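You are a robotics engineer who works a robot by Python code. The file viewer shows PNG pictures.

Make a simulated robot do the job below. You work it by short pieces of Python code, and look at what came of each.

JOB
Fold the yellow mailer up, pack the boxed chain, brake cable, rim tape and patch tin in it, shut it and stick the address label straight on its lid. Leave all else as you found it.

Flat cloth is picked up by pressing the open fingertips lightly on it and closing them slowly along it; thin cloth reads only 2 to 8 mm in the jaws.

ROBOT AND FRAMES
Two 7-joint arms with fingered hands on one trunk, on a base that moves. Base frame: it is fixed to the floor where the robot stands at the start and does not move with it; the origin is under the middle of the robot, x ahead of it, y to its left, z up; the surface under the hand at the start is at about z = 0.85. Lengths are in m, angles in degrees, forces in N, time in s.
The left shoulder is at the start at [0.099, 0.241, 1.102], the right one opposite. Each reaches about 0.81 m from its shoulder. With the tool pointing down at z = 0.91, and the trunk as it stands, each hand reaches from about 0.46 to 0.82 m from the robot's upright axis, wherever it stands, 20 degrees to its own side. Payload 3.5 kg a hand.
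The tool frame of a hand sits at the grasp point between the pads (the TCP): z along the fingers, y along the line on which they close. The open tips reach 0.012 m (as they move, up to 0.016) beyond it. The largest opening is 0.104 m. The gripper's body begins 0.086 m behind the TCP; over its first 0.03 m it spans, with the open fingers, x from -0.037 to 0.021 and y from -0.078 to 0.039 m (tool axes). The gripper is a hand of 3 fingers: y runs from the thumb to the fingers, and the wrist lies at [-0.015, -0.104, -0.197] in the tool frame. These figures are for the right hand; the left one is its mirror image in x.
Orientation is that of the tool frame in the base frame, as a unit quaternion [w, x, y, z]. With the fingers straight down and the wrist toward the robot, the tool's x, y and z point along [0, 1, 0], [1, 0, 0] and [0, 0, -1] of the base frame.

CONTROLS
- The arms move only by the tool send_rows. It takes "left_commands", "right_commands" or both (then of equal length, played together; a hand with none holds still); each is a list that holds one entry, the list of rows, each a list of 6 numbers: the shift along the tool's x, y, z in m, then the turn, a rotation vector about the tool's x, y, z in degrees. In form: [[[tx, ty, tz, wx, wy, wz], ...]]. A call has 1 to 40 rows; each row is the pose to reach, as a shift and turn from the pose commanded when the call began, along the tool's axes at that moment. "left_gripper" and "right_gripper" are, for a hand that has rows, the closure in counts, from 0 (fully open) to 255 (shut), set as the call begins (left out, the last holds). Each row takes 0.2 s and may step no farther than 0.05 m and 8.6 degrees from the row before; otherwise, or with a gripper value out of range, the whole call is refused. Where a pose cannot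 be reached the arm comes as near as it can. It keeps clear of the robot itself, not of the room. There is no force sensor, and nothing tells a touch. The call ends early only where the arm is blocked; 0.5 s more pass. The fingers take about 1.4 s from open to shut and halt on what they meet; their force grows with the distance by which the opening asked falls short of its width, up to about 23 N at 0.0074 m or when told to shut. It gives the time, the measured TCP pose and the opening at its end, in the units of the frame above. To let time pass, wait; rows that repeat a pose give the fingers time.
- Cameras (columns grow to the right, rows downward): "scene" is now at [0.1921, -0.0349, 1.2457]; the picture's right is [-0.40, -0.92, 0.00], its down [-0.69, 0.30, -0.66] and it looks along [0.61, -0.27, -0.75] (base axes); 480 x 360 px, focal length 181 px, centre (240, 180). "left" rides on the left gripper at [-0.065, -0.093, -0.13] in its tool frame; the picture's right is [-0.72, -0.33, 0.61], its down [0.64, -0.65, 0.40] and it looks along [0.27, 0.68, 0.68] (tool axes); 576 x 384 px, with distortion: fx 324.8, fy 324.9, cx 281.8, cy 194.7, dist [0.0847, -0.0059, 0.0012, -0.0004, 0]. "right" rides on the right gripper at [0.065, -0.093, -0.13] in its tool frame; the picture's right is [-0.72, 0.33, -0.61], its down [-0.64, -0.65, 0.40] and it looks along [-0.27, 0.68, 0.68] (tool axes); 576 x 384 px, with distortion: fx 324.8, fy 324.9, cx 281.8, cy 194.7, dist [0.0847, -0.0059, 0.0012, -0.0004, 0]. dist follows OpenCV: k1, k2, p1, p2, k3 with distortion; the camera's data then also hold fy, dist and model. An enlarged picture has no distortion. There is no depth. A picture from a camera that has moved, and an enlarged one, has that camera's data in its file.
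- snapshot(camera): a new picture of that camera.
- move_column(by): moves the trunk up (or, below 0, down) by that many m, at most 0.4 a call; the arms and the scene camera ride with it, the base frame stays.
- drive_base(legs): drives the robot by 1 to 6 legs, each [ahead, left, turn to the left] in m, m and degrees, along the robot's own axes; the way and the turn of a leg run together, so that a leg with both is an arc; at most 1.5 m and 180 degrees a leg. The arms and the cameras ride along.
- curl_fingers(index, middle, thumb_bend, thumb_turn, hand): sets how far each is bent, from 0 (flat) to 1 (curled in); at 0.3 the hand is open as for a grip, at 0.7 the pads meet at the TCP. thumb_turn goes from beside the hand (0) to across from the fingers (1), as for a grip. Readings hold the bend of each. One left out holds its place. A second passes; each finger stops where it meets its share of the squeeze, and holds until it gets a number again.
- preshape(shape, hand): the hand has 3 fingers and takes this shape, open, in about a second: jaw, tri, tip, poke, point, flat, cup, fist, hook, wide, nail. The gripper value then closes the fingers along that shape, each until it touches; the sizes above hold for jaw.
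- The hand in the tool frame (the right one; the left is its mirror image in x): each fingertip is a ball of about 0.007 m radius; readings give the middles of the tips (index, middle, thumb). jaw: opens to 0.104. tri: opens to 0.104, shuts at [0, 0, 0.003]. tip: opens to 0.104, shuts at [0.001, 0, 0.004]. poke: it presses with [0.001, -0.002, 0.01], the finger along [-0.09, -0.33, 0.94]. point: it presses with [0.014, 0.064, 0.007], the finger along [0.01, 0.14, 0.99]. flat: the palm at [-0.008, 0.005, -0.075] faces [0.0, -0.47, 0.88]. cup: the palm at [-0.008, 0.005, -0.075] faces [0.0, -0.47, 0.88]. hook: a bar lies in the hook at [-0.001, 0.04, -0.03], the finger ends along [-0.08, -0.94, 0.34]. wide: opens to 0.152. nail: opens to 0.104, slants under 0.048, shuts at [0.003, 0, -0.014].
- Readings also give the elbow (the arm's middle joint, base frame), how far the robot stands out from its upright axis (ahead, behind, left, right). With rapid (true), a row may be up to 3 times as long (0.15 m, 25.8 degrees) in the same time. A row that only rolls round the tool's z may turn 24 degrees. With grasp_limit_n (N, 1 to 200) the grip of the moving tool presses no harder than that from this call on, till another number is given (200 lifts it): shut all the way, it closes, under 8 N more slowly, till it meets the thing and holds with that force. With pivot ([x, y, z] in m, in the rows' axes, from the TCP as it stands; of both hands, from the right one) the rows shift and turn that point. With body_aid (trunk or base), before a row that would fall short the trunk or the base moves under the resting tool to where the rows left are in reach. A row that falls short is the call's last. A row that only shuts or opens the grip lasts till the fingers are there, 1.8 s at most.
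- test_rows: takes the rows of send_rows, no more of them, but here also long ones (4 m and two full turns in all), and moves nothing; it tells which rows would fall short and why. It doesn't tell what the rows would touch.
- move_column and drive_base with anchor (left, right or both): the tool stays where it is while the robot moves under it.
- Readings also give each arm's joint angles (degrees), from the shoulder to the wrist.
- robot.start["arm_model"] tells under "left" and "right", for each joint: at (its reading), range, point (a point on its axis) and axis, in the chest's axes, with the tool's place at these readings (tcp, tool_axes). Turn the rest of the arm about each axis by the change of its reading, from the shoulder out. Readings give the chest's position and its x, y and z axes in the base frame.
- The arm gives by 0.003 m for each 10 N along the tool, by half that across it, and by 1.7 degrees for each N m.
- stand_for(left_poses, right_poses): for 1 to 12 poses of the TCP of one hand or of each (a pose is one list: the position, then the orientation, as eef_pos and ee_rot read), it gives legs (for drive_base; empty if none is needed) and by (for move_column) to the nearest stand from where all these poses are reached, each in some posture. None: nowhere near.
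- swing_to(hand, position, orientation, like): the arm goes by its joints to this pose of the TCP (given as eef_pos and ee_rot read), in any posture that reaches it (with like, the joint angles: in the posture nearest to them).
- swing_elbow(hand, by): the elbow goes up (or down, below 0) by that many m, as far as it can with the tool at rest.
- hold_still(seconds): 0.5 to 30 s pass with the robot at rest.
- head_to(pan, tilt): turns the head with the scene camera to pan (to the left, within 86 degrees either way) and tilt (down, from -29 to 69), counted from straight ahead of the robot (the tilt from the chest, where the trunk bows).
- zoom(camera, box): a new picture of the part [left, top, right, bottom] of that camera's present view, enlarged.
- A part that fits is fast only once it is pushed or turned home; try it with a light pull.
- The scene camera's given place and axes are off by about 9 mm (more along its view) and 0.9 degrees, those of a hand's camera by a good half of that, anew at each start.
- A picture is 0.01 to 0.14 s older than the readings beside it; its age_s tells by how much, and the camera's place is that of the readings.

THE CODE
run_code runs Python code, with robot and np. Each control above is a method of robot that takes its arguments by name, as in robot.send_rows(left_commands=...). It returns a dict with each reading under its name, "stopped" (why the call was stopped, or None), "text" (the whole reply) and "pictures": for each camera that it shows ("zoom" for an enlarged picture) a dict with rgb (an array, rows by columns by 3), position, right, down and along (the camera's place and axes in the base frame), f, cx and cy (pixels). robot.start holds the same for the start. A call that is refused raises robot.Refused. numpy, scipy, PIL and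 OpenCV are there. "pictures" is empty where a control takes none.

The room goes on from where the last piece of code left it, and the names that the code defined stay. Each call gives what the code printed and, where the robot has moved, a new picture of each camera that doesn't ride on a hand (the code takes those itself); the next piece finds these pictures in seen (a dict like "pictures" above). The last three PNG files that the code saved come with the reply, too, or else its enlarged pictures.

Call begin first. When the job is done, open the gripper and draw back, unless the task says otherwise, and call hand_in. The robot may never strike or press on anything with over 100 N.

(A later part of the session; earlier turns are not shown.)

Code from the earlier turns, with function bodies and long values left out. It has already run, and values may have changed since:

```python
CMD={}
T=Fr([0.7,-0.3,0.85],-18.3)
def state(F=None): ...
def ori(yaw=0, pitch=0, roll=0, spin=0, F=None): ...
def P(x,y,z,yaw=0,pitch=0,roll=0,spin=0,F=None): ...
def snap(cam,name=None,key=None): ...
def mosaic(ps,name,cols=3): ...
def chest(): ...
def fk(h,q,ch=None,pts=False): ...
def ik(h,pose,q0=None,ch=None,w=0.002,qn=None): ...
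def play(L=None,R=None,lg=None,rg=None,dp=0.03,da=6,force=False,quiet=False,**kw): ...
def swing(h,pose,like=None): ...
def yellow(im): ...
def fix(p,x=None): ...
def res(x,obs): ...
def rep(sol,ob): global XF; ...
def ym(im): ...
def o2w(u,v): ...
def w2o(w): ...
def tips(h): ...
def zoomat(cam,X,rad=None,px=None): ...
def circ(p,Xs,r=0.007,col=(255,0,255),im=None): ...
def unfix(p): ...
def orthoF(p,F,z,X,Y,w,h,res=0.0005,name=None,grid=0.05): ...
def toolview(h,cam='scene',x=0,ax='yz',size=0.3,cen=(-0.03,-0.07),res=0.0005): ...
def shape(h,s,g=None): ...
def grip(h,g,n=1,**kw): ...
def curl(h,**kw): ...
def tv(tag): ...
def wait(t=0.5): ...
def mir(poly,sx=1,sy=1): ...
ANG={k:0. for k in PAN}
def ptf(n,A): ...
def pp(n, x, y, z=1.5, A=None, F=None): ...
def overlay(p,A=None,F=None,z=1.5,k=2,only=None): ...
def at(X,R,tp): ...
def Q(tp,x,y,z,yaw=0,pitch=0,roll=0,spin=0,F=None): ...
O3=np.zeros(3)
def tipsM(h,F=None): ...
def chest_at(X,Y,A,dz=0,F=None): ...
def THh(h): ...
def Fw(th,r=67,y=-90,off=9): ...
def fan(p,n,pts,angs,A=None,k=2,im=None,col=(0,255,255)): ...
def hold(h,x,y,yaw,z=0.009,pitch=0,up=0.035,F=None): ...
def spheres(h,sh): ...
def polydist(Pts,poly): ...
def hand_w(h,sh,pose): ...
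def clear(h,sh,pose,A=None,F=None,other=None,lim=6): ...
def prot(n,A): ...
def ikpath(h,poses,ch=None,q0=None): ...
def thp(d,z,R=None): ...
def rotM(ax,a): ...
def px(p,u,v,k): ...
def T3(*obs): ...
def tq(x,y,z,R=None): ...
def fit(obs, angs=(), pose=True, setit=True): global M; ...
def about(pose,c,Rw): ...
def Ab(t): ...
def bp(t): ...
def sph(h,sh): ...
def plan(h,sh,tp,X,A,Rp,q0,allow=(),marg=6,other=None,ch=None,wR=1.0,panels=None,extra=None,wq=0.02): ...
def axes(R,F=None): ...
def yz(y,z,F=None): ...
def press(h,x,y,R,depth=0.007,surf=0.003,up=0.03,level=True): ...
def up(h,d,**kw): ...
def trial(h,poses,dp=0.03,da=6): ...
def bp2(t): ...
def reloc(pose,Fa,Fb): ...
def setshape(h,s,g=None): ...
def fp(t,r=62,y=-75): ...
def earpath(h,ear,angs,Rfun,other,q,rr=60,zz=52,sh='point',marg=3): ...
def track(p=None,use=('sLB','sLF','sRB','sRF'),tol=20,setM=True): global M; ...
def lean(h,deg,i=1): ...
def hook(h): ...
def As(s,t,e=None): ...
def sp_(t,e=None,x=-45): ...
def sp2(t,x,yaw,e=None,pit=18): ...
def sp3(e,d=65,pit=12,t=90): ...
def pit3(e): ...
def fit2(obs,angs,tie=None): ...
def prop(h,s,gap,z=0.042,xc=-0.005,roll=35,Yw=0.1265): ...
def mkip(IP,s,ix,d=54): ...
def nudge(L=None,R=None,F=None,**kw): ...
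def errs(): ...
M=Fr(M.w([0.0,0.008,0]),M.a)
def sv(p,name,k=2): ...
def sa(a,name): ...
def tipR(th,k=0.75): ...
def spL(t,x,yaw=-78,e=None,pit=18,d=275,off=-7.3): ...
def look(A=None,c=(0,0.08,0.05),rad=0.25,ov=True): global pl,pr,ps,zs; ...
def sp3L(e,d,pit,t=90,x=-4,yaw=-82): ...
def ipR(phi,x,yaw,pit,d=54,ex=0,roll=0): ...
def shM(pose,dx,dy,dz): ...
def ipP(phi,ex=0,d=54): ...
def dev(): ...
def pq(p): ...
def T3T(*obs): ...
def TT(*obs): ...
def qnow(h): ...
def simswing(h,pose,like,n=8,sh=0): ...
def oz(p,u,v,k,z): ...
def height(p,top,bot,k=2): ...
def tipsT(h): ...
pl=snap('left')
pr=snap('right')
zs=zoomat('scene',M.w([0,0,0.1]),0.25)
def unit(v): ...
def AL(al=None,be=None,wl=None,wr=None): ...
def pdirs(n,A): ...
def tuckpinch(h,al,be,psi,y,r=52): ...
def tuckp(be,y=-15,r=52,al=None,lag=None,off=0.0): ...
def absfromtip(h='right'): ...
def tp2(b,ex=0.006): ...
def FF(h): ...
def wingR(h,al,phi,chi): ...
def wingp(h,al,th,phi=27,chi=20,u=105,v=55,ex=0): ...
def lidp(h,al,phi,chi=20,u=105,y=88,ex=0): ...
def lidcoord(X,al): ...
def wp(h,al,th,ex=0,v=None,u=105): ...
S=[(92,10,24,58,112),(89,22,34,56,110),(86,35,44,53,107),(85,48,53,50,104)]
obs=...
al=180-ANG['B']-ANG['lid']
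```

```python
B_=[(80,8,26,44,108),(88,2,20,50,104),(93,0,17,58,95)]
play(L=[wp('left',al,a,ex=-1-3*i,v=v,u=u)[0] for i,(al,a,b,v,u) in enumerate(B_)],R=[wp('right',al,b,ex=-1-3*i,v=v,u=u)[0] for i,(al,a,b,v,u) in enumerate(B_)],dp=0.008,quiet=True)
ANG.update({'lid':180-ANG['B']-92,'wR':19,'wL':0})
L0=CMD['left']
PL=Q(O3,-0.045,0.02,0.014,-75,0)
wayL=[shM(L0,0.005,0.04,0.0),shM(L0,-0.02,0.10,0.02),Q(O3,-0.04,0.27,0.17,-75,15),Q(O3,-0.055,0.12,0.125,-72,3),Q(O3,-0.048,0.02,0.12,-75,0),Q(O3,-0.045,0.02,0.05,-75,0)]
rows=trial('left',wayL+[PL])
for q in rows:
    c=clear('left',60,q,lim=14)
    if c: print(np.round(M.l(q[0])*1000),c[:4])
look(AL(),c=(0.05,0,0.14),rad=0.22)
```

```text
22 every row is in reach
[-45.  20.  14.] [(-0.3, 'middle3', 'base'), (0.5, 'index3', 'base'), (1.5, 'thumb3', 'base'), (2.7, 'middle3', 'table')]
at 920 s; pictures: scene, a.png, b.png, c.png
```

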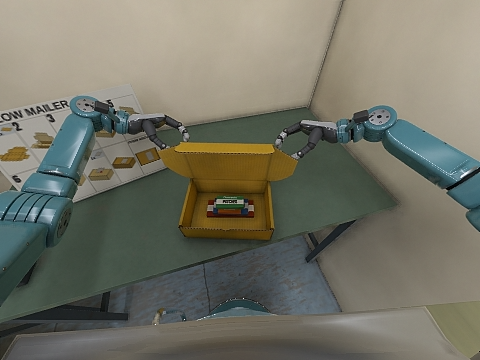

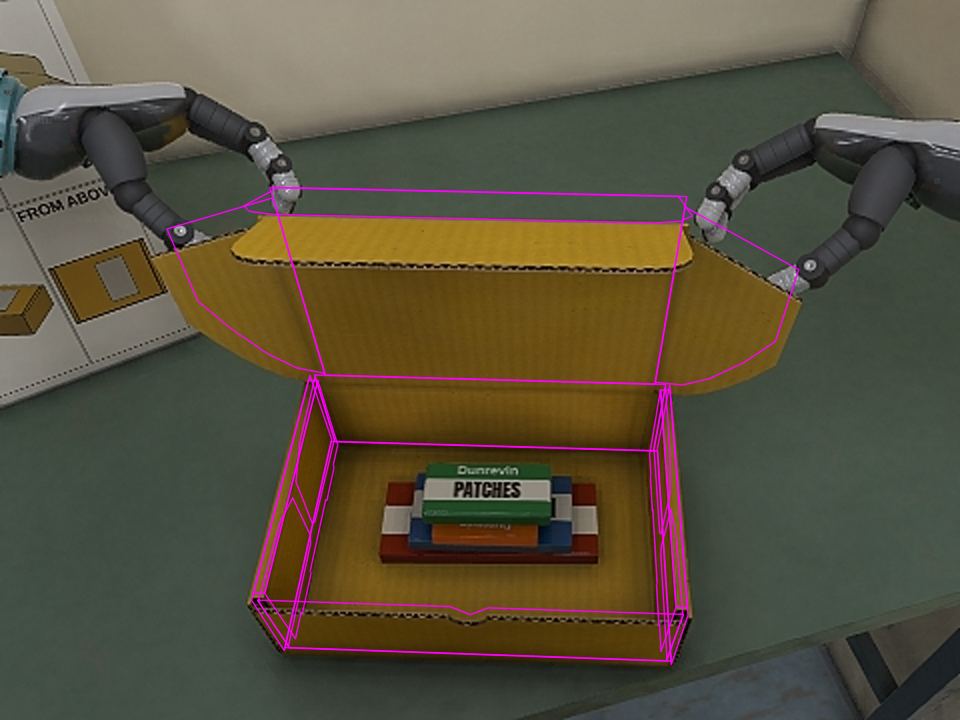

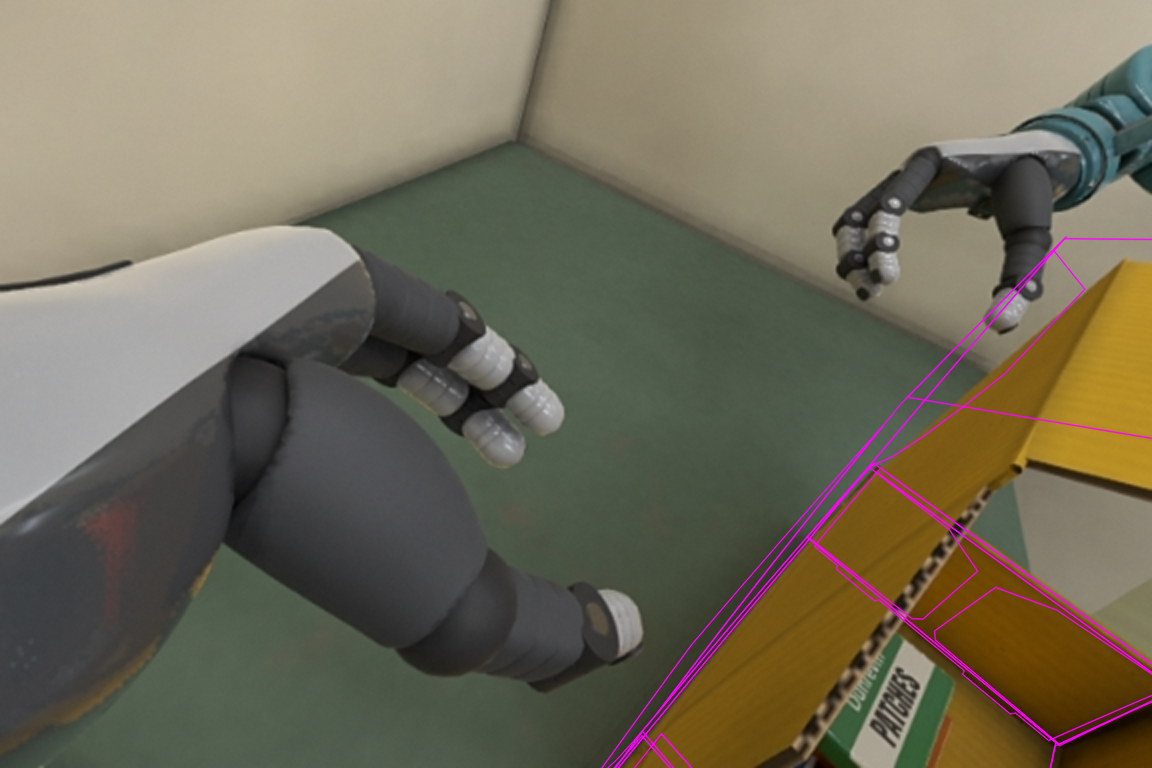

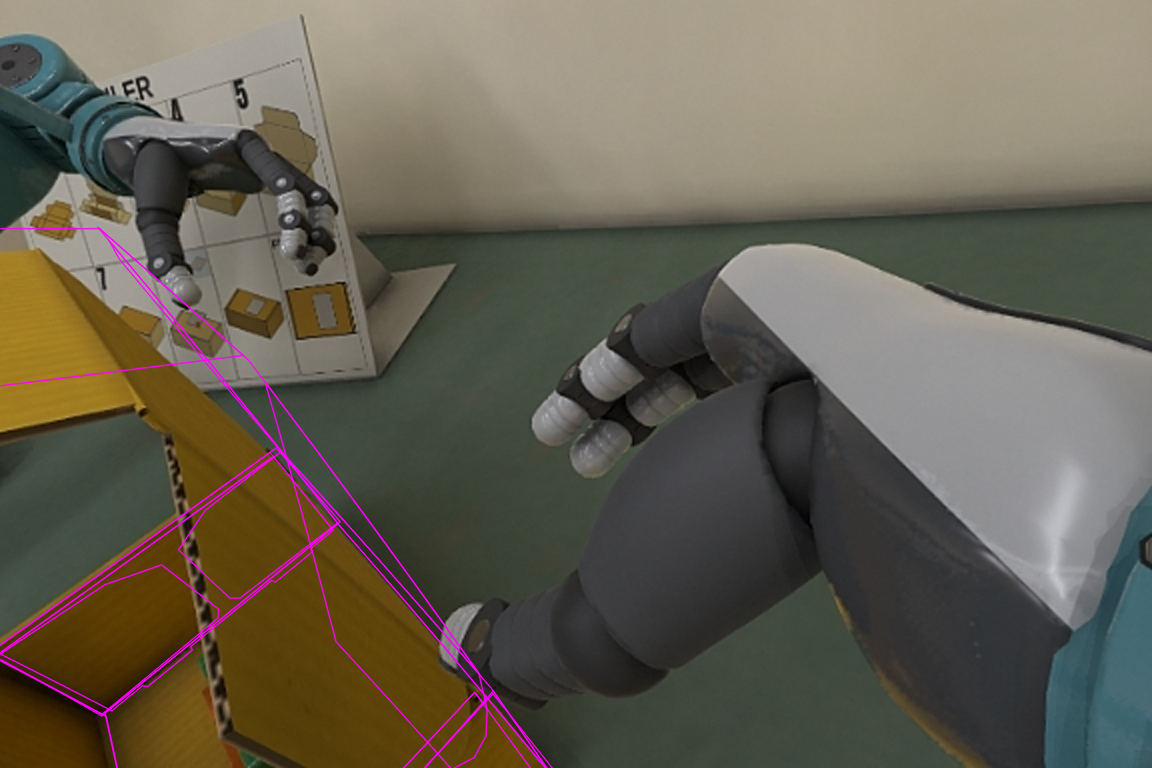

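```python
ANG.update({'lid':8,'wR':20,'wL':2})
obs=[(zs,247,604,2,'oL',-83,203.5,0),(zs,693,615,2,'oR',-83,-203.5,0),(zs,283,652,2,'oL',-83,125,0),(zs,674,663,2,'oR',-83,-125,0),
(zs,152,259,2,'wL',286,182.5),(zs,801,300,2,'wR',286,-182.5),(zs,258,215,2,'lid',317,114.5),(zs,689,224,2,'lid',317,-114.5),(zs,777,366,2,'wR',228,-182.5),
(pr,142,408,2,'lid',317,-114.5),(pl,1019,467,2,'lid',317,114.5),(pl,797,748,2,'wL',286,182.5),(pr,226,735,2,'wR',286,-182.5)]
fit(obs,angs=('lid','wR','wL'))
al=180-ANG['B']-ANG['lid']; print(al)
PL=Q(O3,-0.047,0.02,0.014,-75,0)
wayL=[shM(L0,0.005,0.04,0.0),shM(L0,-0.02,0.11,0.02),Q(O3,-0.05,0.28,0.17,-75,15),Q(O3,-0.065,0.13,0.125,-68,3),Q(O3,-0.052,0.02,0.11,-72,0),Q(O3,-0.047,0.02,0.05,-75,0)]
rows=trial('left',wayL+[PL])
for q in rows:
    c=clear('left',60,q,lim=16)
    if c: print(np.round(M.l(q[0])*1000),c[:4])
```

```text
dpose [-1.5  2.8 -0.5] {'lid': 6.2, 'wR': 23.9, 'wL': -1.1} res [ 3.   4.6  3.6  3.8  7.3  3.9  2.5  2.1  3.8 10.4 14.2  2.2  9.2]
85.84451225140673
22 every row is in reach
[-50.  20.  80.] [(10.5, 'thumb3', 'F')]
[-47.  20.  50.] [(13.2, 'thumb2', 'F'), (13.6, 'thumb3', 'F')]
[-47.  20.  14.] [(-0.3, 'middle3', 'base'), (0.5, 'index3', 'base'), (1.5, 'thumb3', 'base'), (2.7, 'middle3', 'table')]
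at 920 s; pictures: scene
```

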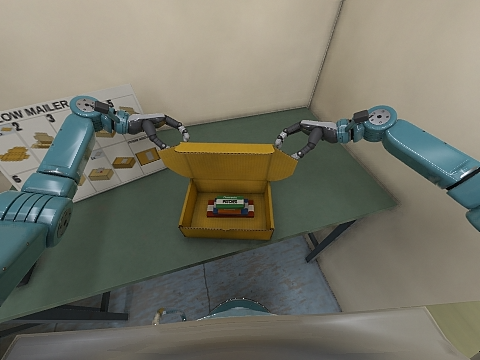

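```python
GOODS=[((-14,41),(-74,72),(3,17)),((-14,42),(-54,56),(16,30)),((-14,41),(-37,34),(29,42)),((-7,36),(-42,40),(41,56))]
def goodsclear(h,sh,pose):
    n,W,r=hand_w(h,sh,pose); L=np.array([M.l(w) for w in W])*1000; best=(1e9,'')
    for b in GOODS:
        b=np.array(b,float); d=np.linalg.norm(np.maximum(0,np.maximum(b[:,0]-L,L-b[:,1])),axis=1)-r*1000
        i=d.argmin(); best=min(best,(round(float(d[i]),1),str(n[i])))
    return best
for x,y,yaw,roll in ((-0.047,0.04,-84,0),(-0.046,0.04,-80,0),(-0.044,0.04,-84,5),(-0.044,0.04,-84,-5)):
    p=Q(O3,x,y,0.014,yaw,0,roll)
    print(x,y,yaw,roll,goodsclear('left',100,p),[c for c in clear('left',100,p,AL(72),lim=14) if c[2] not in('base','table')][:4])
```

```text
-0.047 0.04 -84 0 (9.0, 'middle2') [(-8.4, 'wrist', 'tuck')]
-0.046 0.04 -80 0 (4.8, 'middle2') [(-5.5, 'wrist', 'tuck')]
-0.044 0.04 -84 5 (7.1, 'middle2') [(-3.4, 'wrist', 'tuck')]
-0.044 0.04 -84 -5 (3.6, 'middle2') [(-12.3, 'wrist', 'tuck'), (4.5, 'wrist', 'wL'), (10.0, 'wrist', 'lid')]
at 920 s; pictures: none, as the robot has not moved
```

```python
for x,y,yaw,g in ((-0.04,0.06,-50,200),(-0.042,0.055,-55,200),(-0.04,0.06,-60,180),(-0.044,0.05,-60,210),(-0.04,0.07,-45,220)):
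    p=Q(O3,x,y,0.014,yaw,0,0)
    print(x,y,yaw,g,goodsclear('left',g,p),[c for c in clear('left',g,p,AL(70),lim=16) if c[2] not in('base','table')][:4])
```

```text
-0.04 0.06 -50 200 (-8.5, 'middle1') [(9.6, 'thumb1', 'F'), (12.0, 'thumb2', 'F')]
-0.042 0.055 -55 200 (-8.0, 'middle2') [(9.7, 'thumb1', 'F'), (12.0, 'thumb2', 'F'), (15.3, 'wrist', 'tuck')]
-0.04 0.06 -60 180 (-8.0, 'middle2') [(13.4, 'thumb1', 'F'), (14.5, 'wrist', 'tuck'), (15.5, 'thumb2', 'F')]
-0.044 0.05 -60 210 (-5.8, 'middle1') [(10.0, 'thumb1', 'F'), (10.1, 'wrist', 'tuck'), (12.6, 'thumb2', 'F')]
-0.04 0.07 -45 220 (-6.5, 'middle2') [(8.4, 'thumb1', 'F'), (11.1, 'thumb2', 'F'), (14.8, 'thumb1', 'iL')]
at 920 s; pictures: none, as the robot has not moved
```

```python
GL=Q(O3,-0.083,0.035,0.058,0,0); GLu=Q(O3,-0.083,0.035,0.115,0,0)
wayL=[shM(L0,0.005,0.04,0.0),shM(L0,-0.02,0.11,0.02),Q(O3,-0.04,0.28,0.16,-65,10),Q(O3,-0.075,0.15,0.125,-30,0),GLu]
rows=trial('left',wayL+[GL])
for q in rows:
    c=clear('left',140,q,lim=16)
    if c: print(np.round(M.l(q[0])*1000),c[:4])
print(goodsclear('left',160,GL),clear('left',250,GL,AL(68),lim=20))
```

```text
22 left hand would fall short: row 16, 17, 18, 19, 20, 21, 22 (row 16: joint 4 at its end (1 is at the shoulder); short by 0.007 m and 2.0 degrees; another posture of the arm reaches the last pose; with body_aid the robot looks for a place from which the rows are in reach)
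(35.0, 'middle2') [(-2.8, 'index3', 'F'), (-2.4, 'index2', 'F'), (-1.9, 'middle3', 'F'), (1.3, 'thumb3', 'F'), (7.4, 'middle2', 'F'), (8.5, 'thumb2', 'F'), (10.5, 'index1', 'F')]
at 920 s; pictures: scene
```

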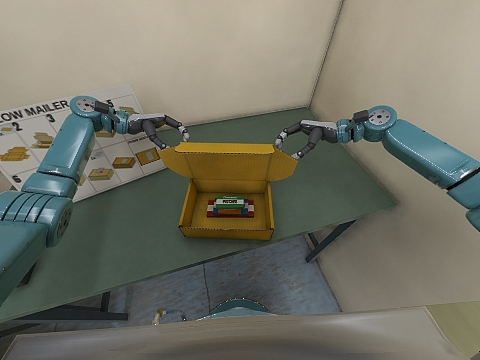

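```python
for y,pit in ((-0.035,-8),(-0.045,-12),(-0.06,-14)):
    GL=Q(O3,-0.083,y,0.058,0,pit); GLu=Q(O3,-0.078,y,0.112,0,pit)
    wayL=[shM(L0,0.005,0.04,0.0),shM(L0,-0.02,0.11,0.02),Q(O3,-0.04,0.28,0.16,-65,10),Q(O3,-0.06,0.15,0.125,-58,0),Q(O3,-0.07,0.03,0.115,-35,-5),GLu]
    rows=trial('left',wayL+[GL])
    for q in rows:
        c=clear('left',150,q,lim=12)
        if c: print(np.round(M.l(q[0])*1000),c[:3])
    print(goodsclear('left',160,GL),[c for c in clear('left',250,GL,AL(68),lim=20) if c[2]!='F'])
```

```text
24 every row is in reach
(30.7, 'middle2') []
24 every row is in reach
(28.2, 'middle2') []
24 every row is in reach
(27.3, 'middle1') []
at 920 s; pictures: scene
```

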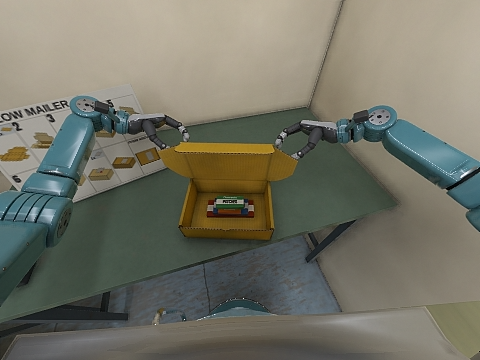

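```python
y,pit=-0.035,-8
GL=Q(O3,-0.083,y,0.058,0,pit); GLu=Q(O3,-0.078,y,0.112,0,pit)
wayL=[shM(L0,0.005,0.04,0.0),shM(L0,-0.02,0.11,0.02),Q(O3,-0.04,0.28,0.16,-65,10),Q(O3,-0.06,0.15,0.125,-58,0),Q(O3,-0.07,0.03,0.115,-35,-5),GLu]
play(L=wayL[:2],dp=0.02,quiet=True)
play(L=wayL[2:],lg=150,dp=0.025,quiet=True)
play(L=[GL],dp=0.015,quiet=True); print(tipsM('left'))
grip('left',255,n=2,grasp_limit_n=200); print(tipsM('left'))
nudge(L=(0,0,-4)); nudge(L=(0,0,-4)); print(tipsM('left')); dev(); state()
look(AL(),c=(0.05,0,0.14),rad=0.25)
```

```text
[[ -53.5  -41.6   48.4]
 [ -51.9  -24.9   49.5]
 [-109.7  -35.7   58.6]]
[[-78.7 -42.1  55.1]
 [-77.1 -24.8  56. ]
 [-89.7 -36.5  58.2]]
[[-78.4 -43.2  53.6]
 [-76.8 -25.9  54.5]
 [-88.7 -36.6  57.1]]
left dev mm [ 3.1 -1.3  7.4] rot [-0.1 -0.4  0.1] ft [[-6.9, 2.0, 3.6], [10.4, 3.5, 2.4], [-0.3, -8.6, 1.4]]
right dev mm [-0.8 -1.2  0.5] rot [0.3 0.1 0.2] ft [[5.7, 35.0, 3.9], [-10.5, 34.3, 4.2], [0.2, -36.3, 2.2]]
t 933.7 base [-0.5206 -0.0169] -13.6 chest [-0.4856 -0.0273  0.3879]
left [-0.2033 -0.111   0.0574] y [ 0.94 -0.33 -0.13] z [-0.13  0.04 -0.99] gap 0.0002 jaw q [67.8, 12.7, -92.7, 123.0, 32.7, -102.9, 98.4] elb [-0.14  0.18  0.24]
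right [-0.0556 -0.2978  0.1748] y [ 0.99  0.16 -0.04] z [-0.16  0.84 -0.52] gap 0.0553 jaw q [57.9, 50.8, -54.5, 83.8, 122.2, -53.2, 6.0] elb [-0.41 -0.52  0.27]
at 934 s; pictures: scene, a.png, b.png, c.png
```

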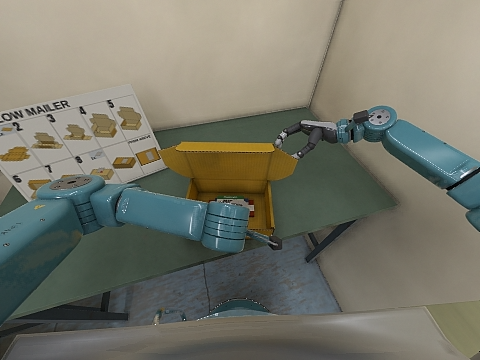

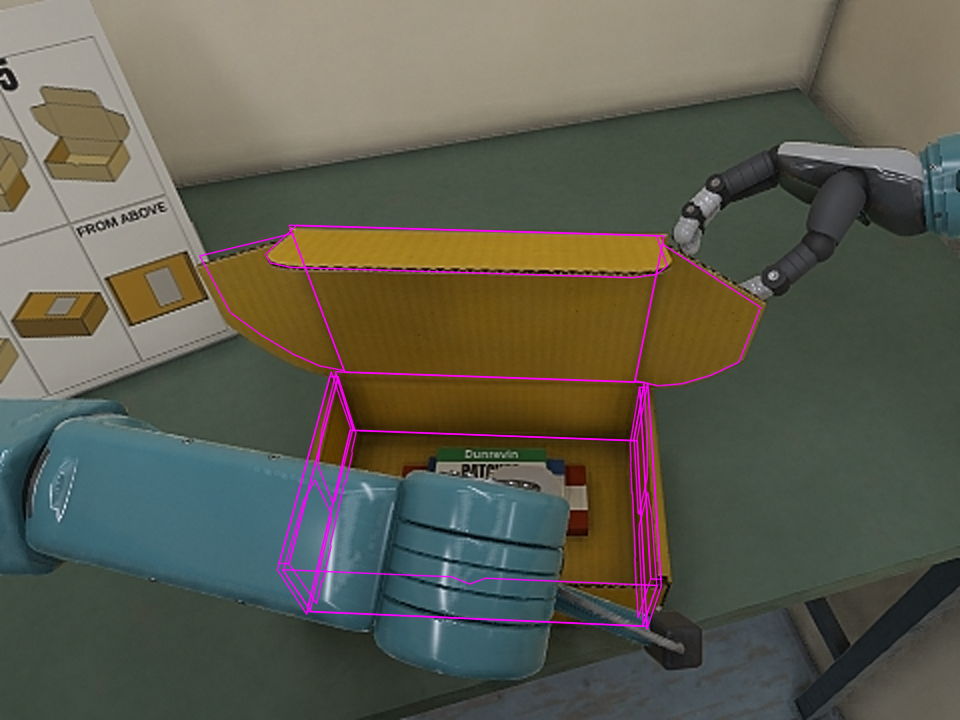

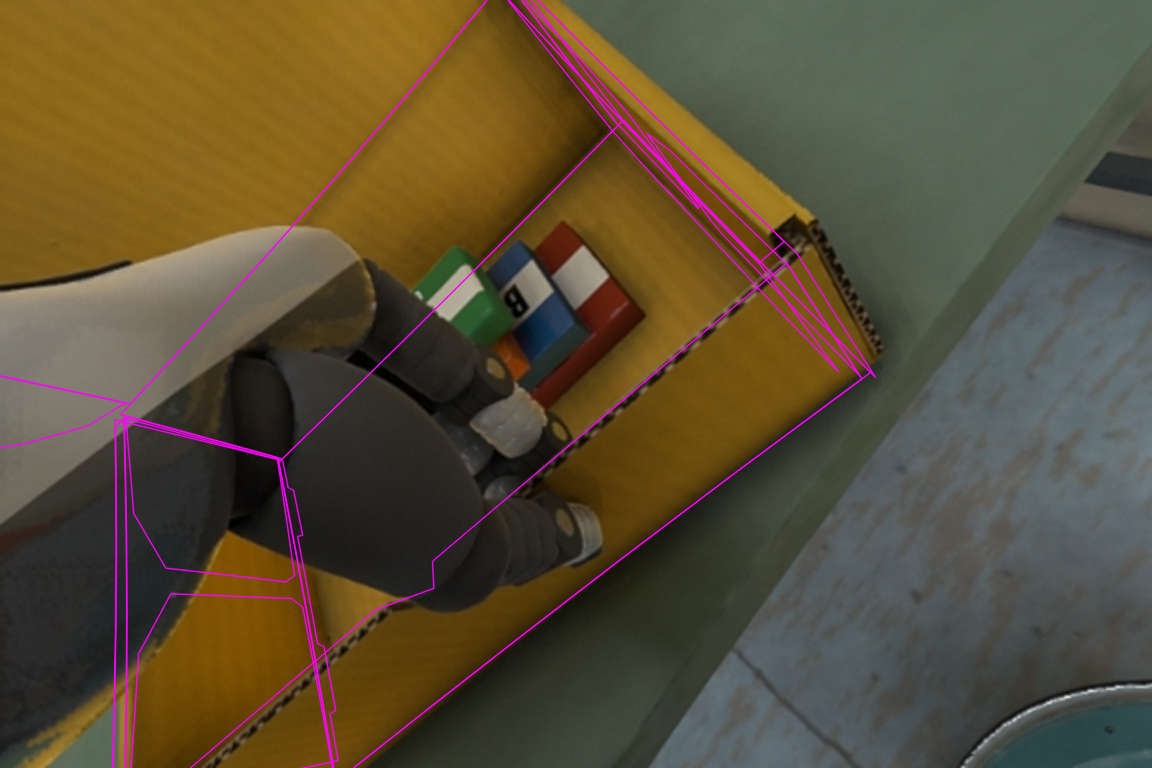

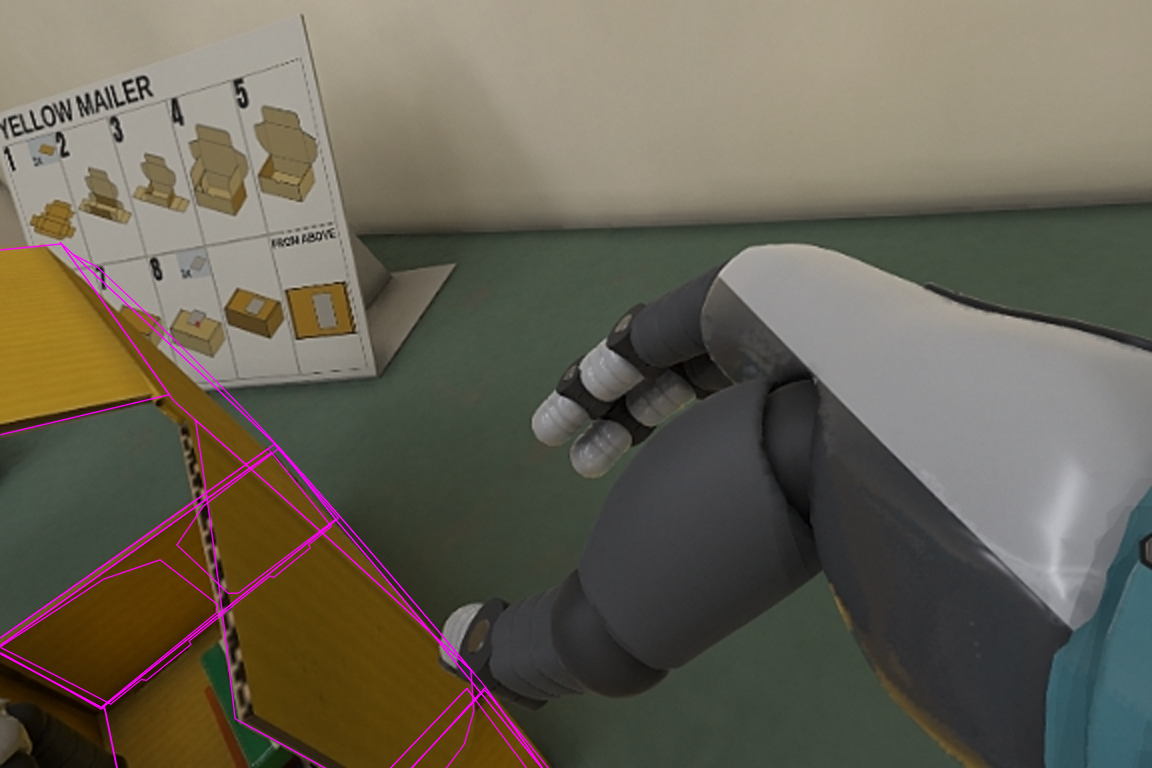

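```python
S=[(86,22,58,84,-3),(82,32,58,82,1),(78,43,58,80,1),(75,54,58,80,1),(74,64,57,80,1)]
play(R=[wp('right',al,th,ex=ex,v=v,u=u)[0] for al,th,v,u,ex in S],dp=0.005,quiet=True)
dev()
look(AL(74,None,None,64),c=(0.05,0,0.14),rad=0.25)
```

```text
left dev mm [ 3.  -1.4  7.5] rot [-0.1 -0.4  0.1] ft [[-6.9, 2.0, 3.6], [10.4, 3.5, 2.4], [-0.2, -8.9, 3.2]]
right dev mm [-1.9 -2.   1.2] rot [-0.2  0.3  0.1] ft [[5.7, 35.0, 3.9], [-10.5, 34.3, 4.2], [-0.2, -36.9, 3.9]]
at 938 s; pictures: scene, a.png, b.png, c.png
```

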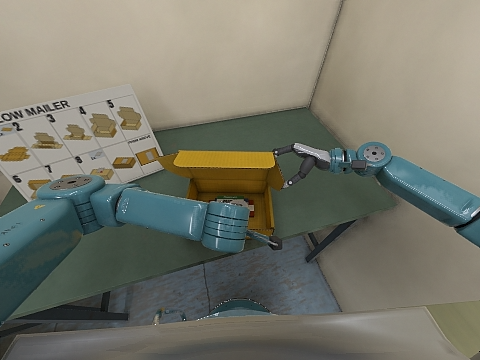

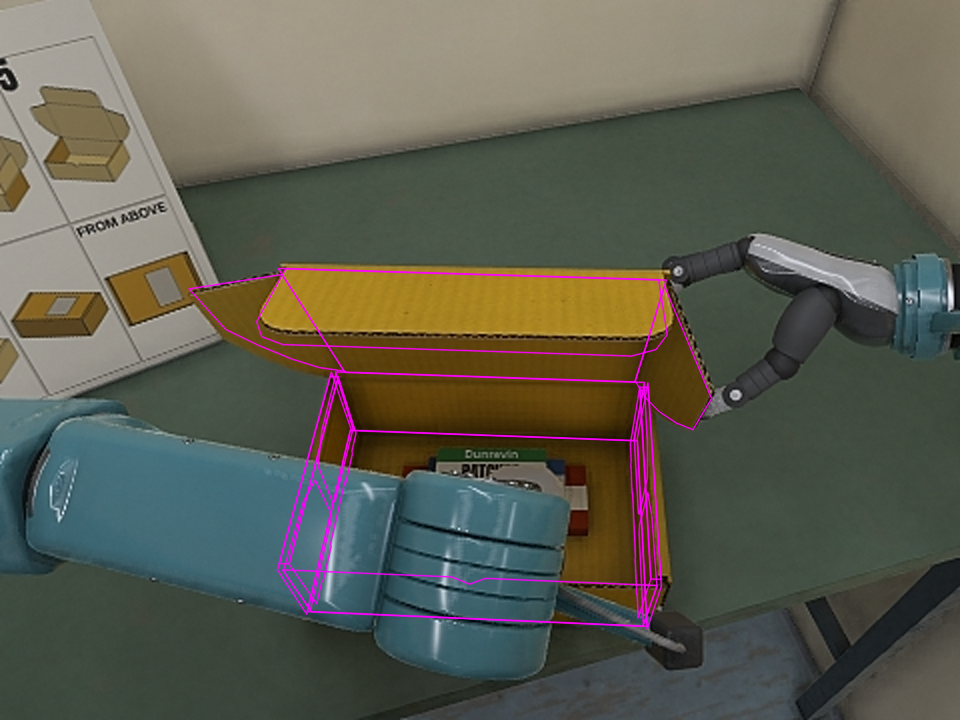

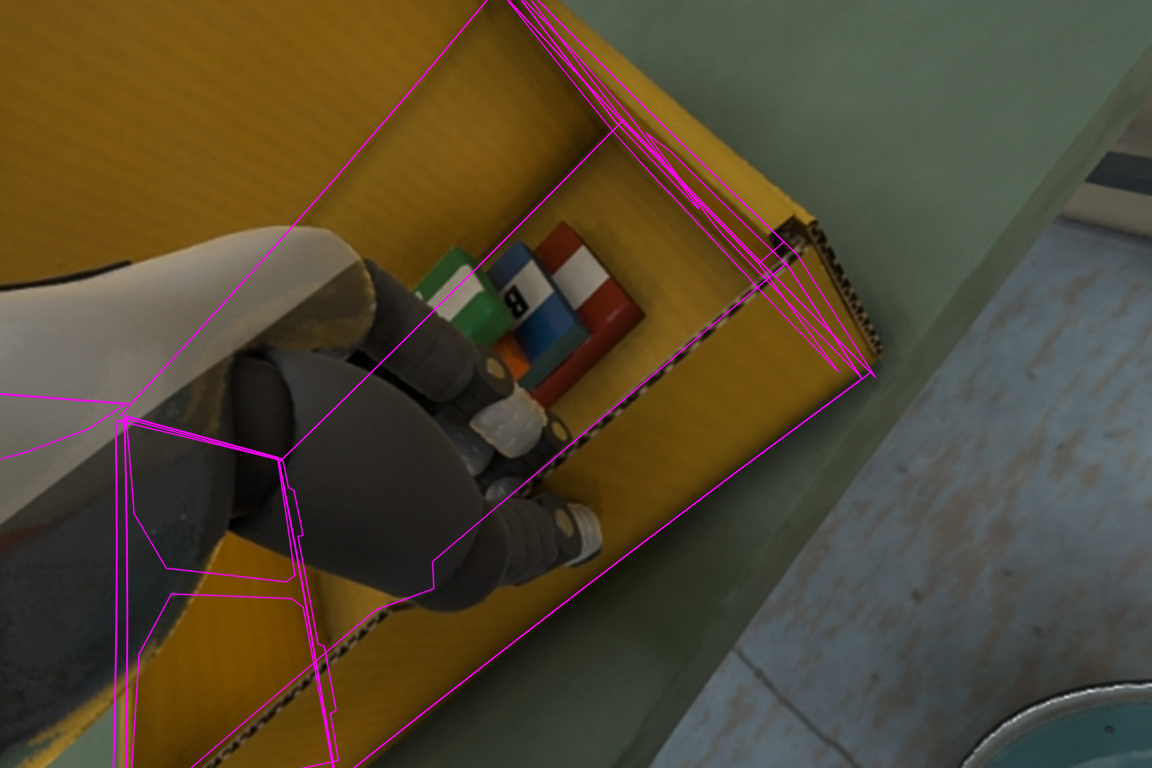

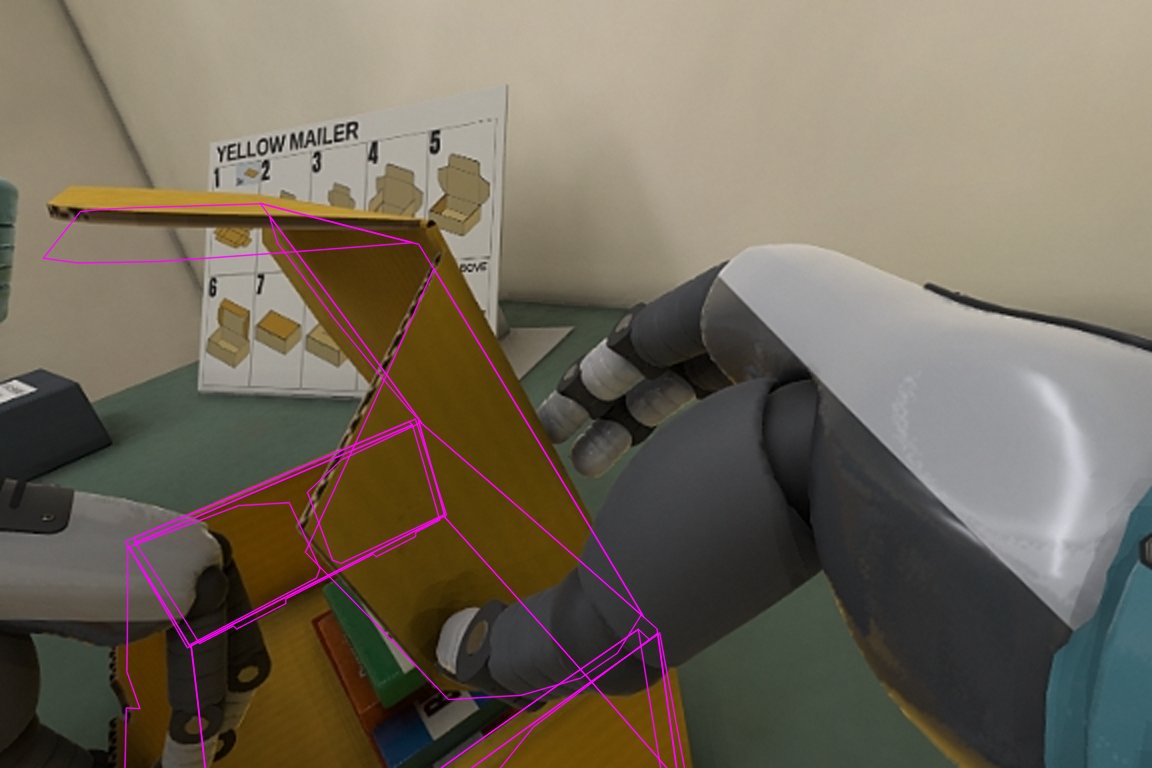

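```python
S=[(76,73,54,83,1.5),(78,82,51,86,2),(79,90,50,88,2),(79,96,50,90,2.5)]
play(R=[wp('right',al,th,ex=ex,v=v,u=u)[0] for al,th,v,u,ex in S],dp=0.004,quiet=True)
dev(); print([lidcoord(t,79) for t in tips('right')])
look(AL(79,None,None,96),c=(0.05,-0.05,0.14),rad=0.2)
```

```text
left dev mm [ 3.  -1.4  7.5] rot [-0.  -0.3  0.1] ft [[-6.9, 2.0, 3.6], [10.7, 3.6, 2.5], [0.2, -9.0, 2.5]]
right dev mm [-0.7 -2.  -1.3] rot [-0.1 -0.2 -0.3] ft [[5.7, 35.0, 3.9], [-10.5, 34.3, 4.2], [0.5, -35.1, 2.7]]
[array([ 93.8, -76.3,  -3.7]), array([ 78.7, -81.5,  -6.4]), array([  89.4, -117.8,   52.9])]
at 941 s; pictures: scene, a.png, b.png, c.png
```

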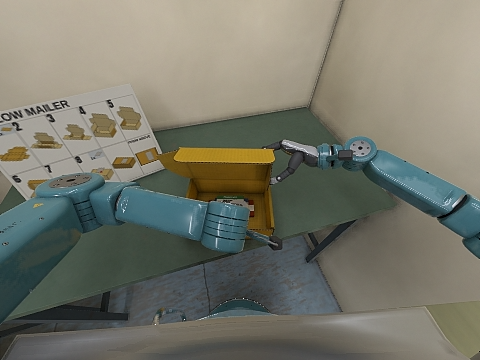

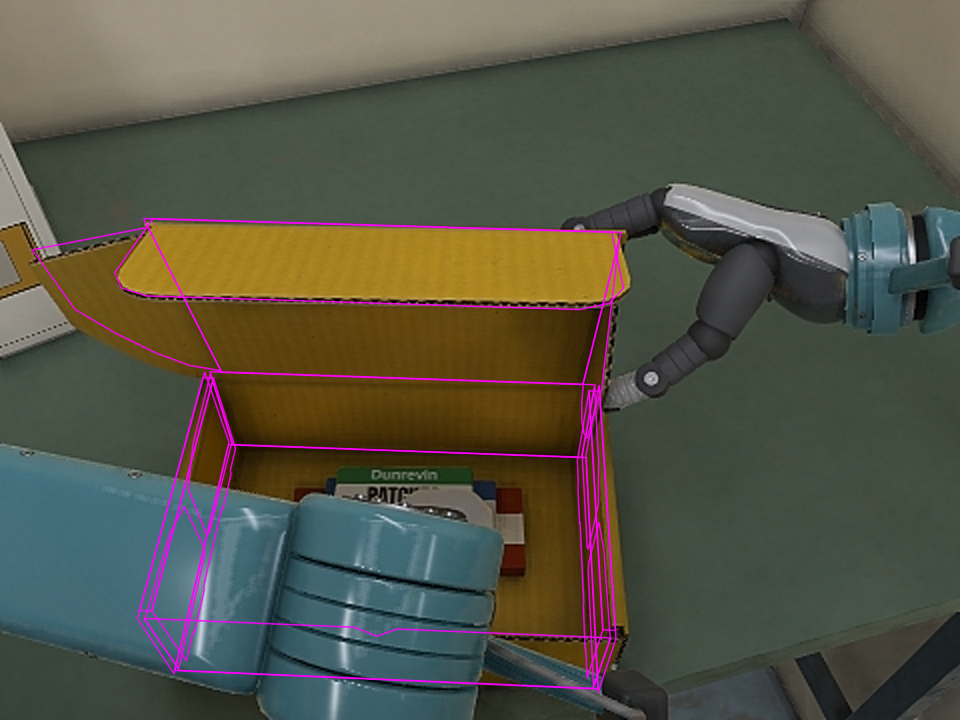

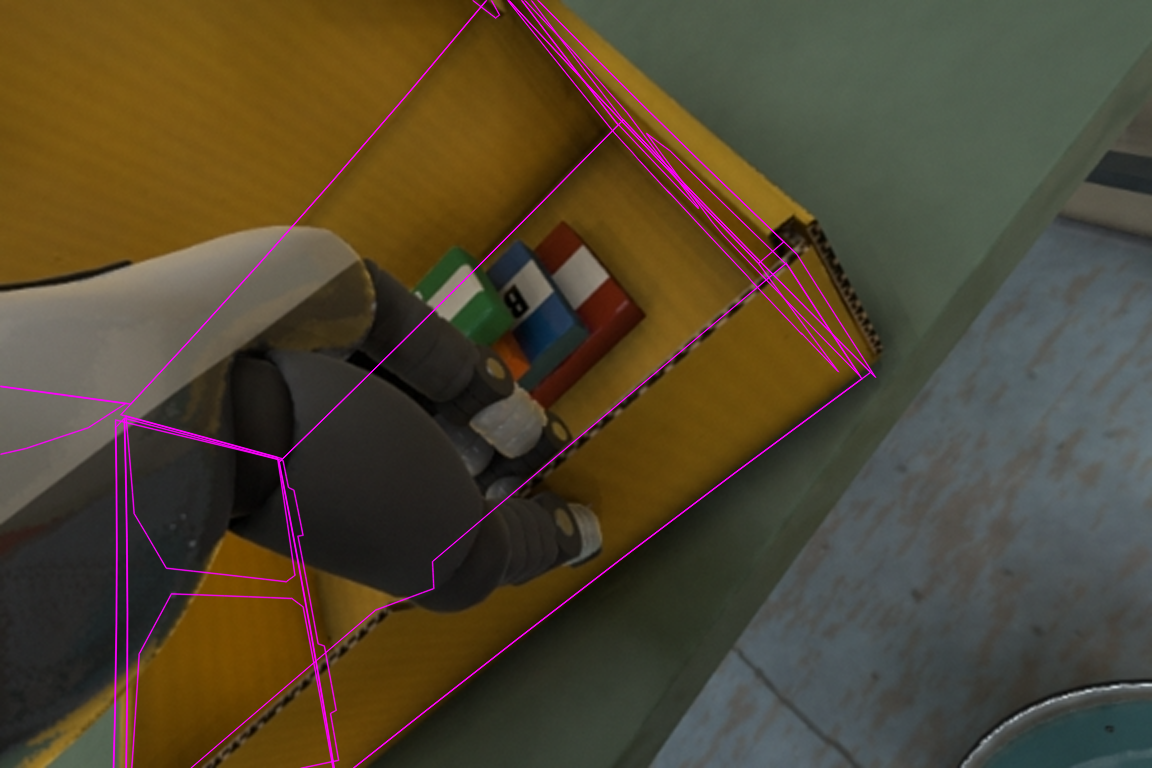

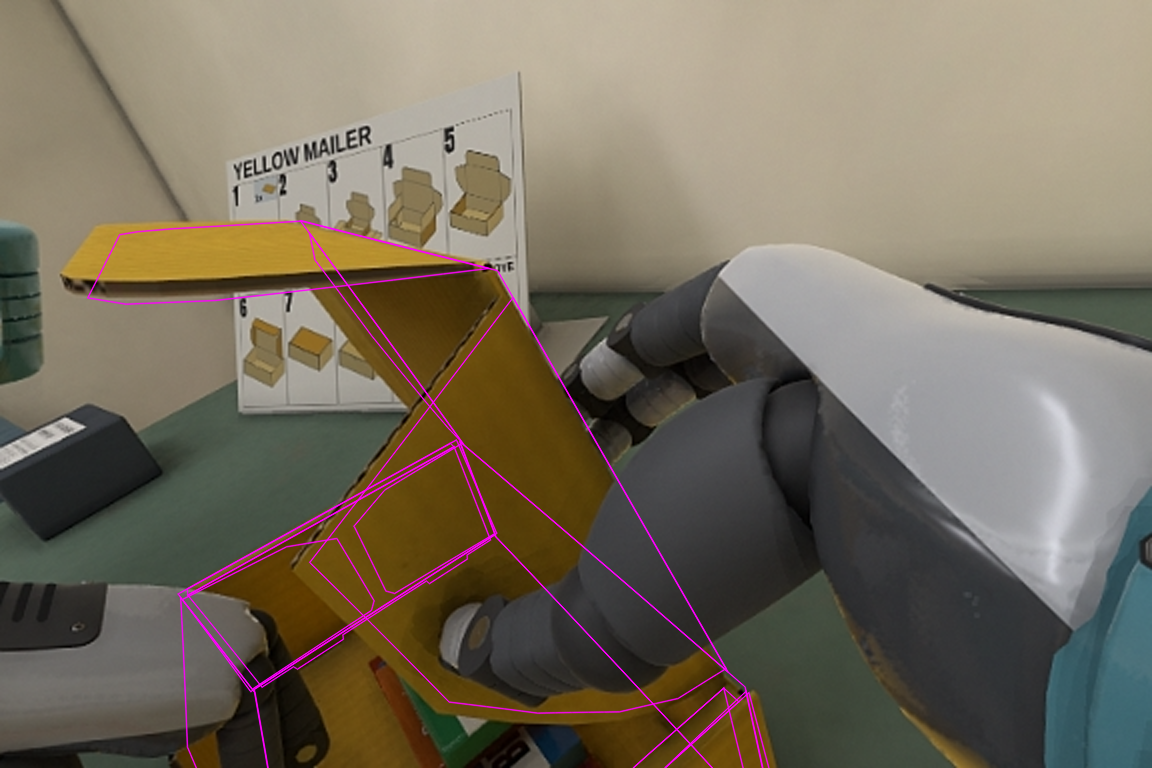

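```python
S=[(80,85,50,90,0),(81,72,52,90,0),(82,60,54,90,-2),(83,48,56,92,-6)]
play(R=[wp('right',al,th,ex=ex,v=v,u=u)[0] for al,th,v,u,ex in S],dp=0.008,quiet=True)
R0=CMD['right']
play(R=[shM(R0,0.0,-0.04,0.005),shM(R0,-0.02,-0.085,0.02)],dp=0.02,quiet=True)
nudge(L=(0,0,7)); grip('left',150,n=2)
play(L=[GLu],dp=0.02,quiet=True)
play(L=wayL[:-1][::-1][:3],lg=120,dp=0.025,quiet=True)
state()
ANG.update({'lid':180-ANG['B']-83,'wR':62})
look(AL(),c=(0.03,0,0.13),rad=0.23)
```

```text
t 953.5 base [-0.5206 -0.0169] -13.6 chest [-0.4847 -0.0271  0.3859]
left [-0.0578  0.1746  0.16  ] y [ 0.1  -0.98  0.18] z [ 0.02 -0.18 -0.98] gap 0.0531 jaw q [87.0, 84.2, -89.5, 112.4, 125.0, -50.8, -58.6] elb [-0.28  0.48  0.38]
right [-0.1464 -0.3408  0.1917] y [0.97 0.2  0.11] z [-0.12  0.85 -0.5 ] gap 0.0547 jaw q [39.9, 68.2, -41.3, 98.2, 138.2, -52.1, -11.7] elb [-0.5  -0.55  0.29]
at 954 s; pictures: scene, a.png, b.png, c.png
```

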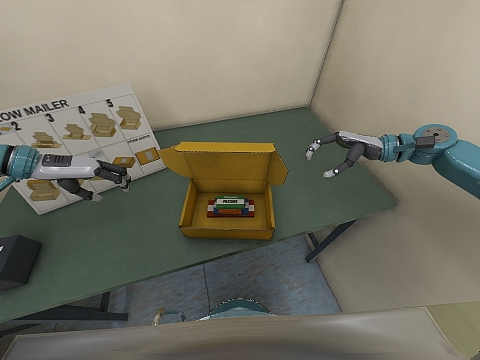

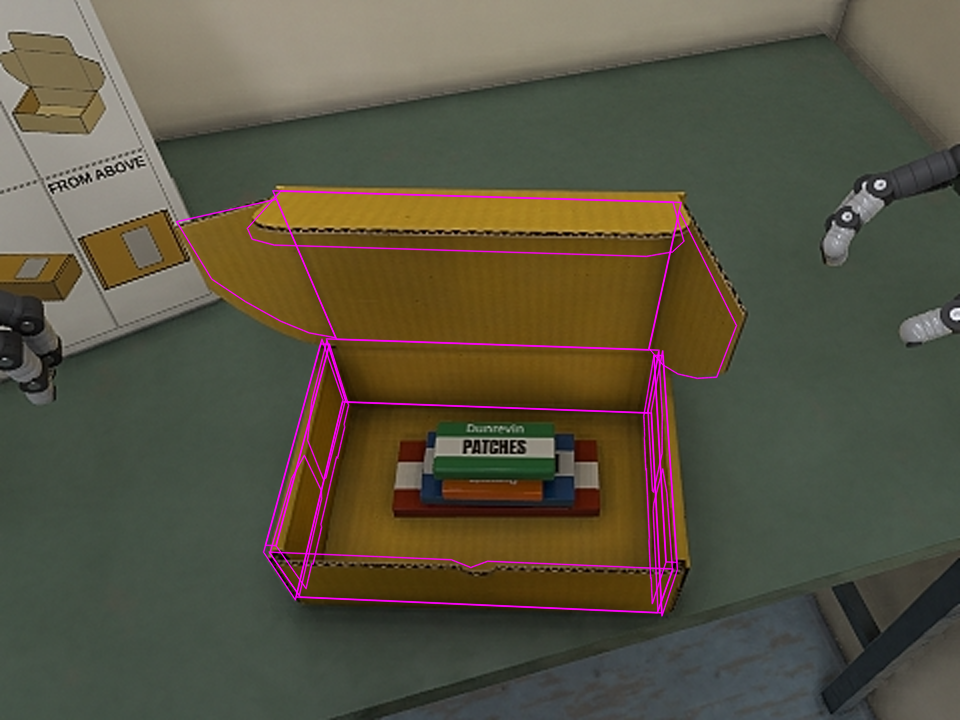

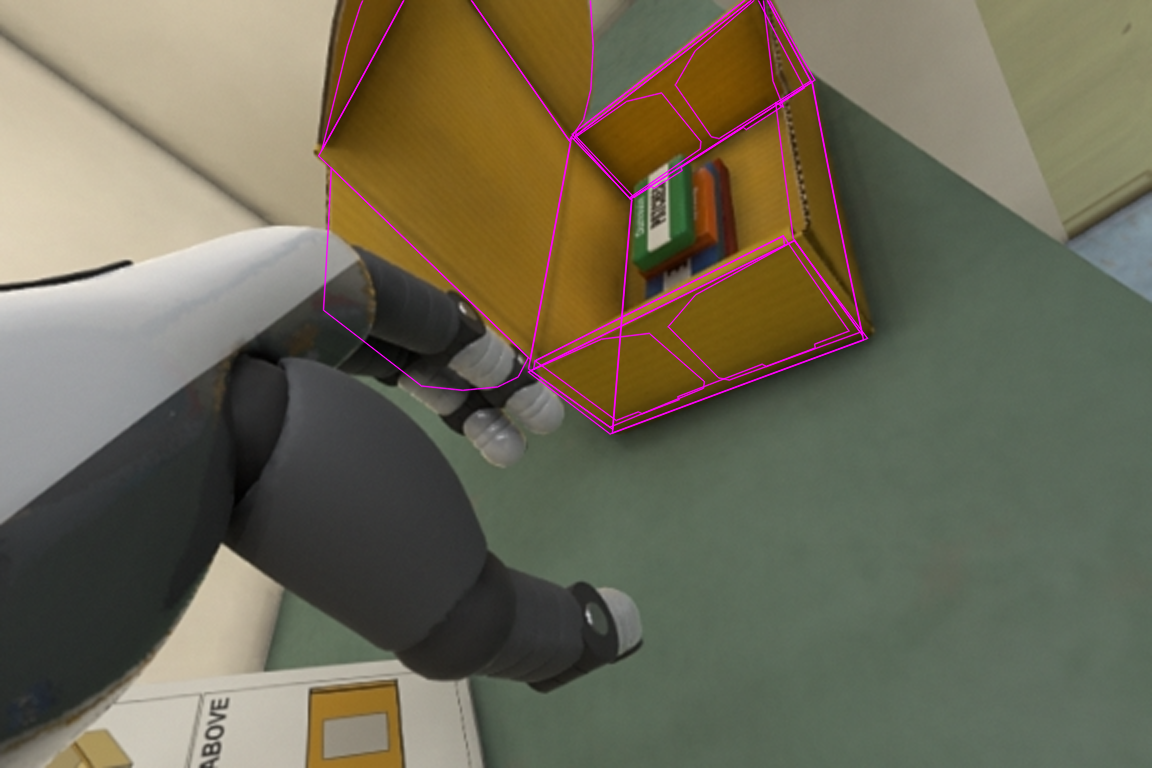

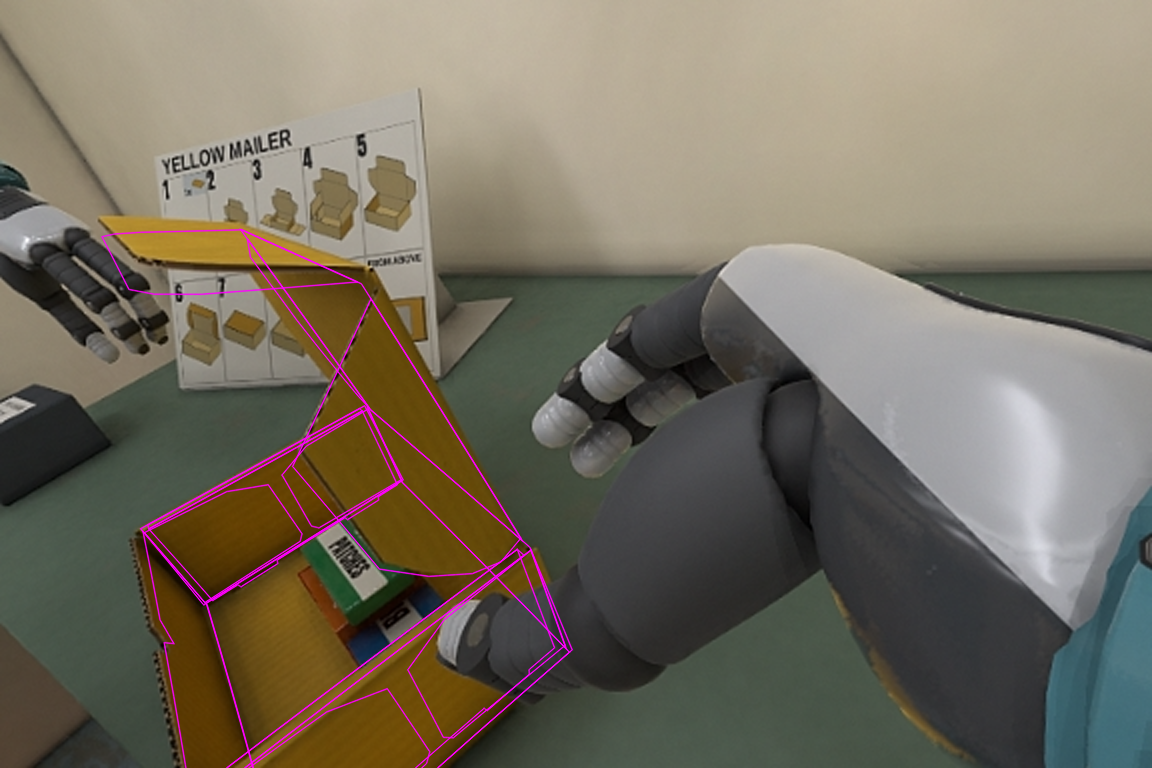

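```python
obs=[(zs,266,556,2,'oL',-83,203.5,0),(zs,690,562,2,'oR',-83,-203.5,0),(zs,298,602,2,'oL',-83,125,0),(zs,671,612,2,'oR',-83,-125,0),
(zs,176,224,2,'wL',286,182.5),(zs,747,313,2,'wR',286,-182.5),(zs,275,187,2,'lid',317,114.5),(zs,685,193,2,'lid',317,-114.5),(zs,727,373,2,'wR',228,-182.5),
(pr,372,270,2,'lid',317,-114.5),(pl,315,152,2,'lid',317,114.5),(pr,301,447,2,'wR',286,-182.5),(pr,137,530,2,'oL',-83,203.5,0),(pl,803,233,2,'oL',-83,203.5,0),(pl,875,331,2,'oL',-83,125,0),(pl,612,430,2,'oL',83,125,0),(pr,536,549,2,'oR',83,-203.5,0),
(pr,98,218,2,'tuck',389,90),(zs,275,229,2,'tuck',389,90)]
fit(obs,angs=('lid','wR','wL','tuck'))
al0=180-ANG['B']-ANG['lid']; print(al0,M.a-T.a)
y,pit=0.035,-8
GR=Q(O3,-0.083,y,0.058,0,pit); GRu=Q(O3,-0.078,y,0.112,0,pit)
wayR=[Q(O3,-0.05,-0.24,0.16,65,10),Q(O3,-0.065,-0.14,0.125,58,0),Q(O3,-0.07,-0.03,0.115,35,-5),GRu]
rows=trial('right',wayR+[GR])
for q in rows:
    c=clear('right',120,q,lim=14)
    if c: print(np.round(M.l(q[0])*1000),c[:3])
p0=wp('left',al0,0,ex=-10,v=58,u=84)[0]
preL=[shM(p0,-0.03,0.10,0.025),shM(p0,0.002,0.04,0.0),p0]
rows=trial('left',preL+[wp('left',75,54,v=58,u=80)[0],wp('left',79,96,v=50,u=90)[0]])
for q in rows[:-5]:
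    c=clear('left',120,q,lim=14)
    if c: print(np.round(M.l(q[0])*1000),c[:3])
```

```text
dpose [ 1.2 -2.5  0.4] {'lid': 7.8, 'wR': 58.3, 'wL': 2.2, 'tuck': 59.4} res [2.4 3.5 1.6 1.5 1.2 1.5 1.  2.  2.7 2.  4.1 8.2 0.8 7.  8.3 5.9 5.3 0.7 2.1]
84.30493621078197 -18.979950739624524
21 every row is in reach
14 every row is in reach
at 954 s; pictures: scene
```

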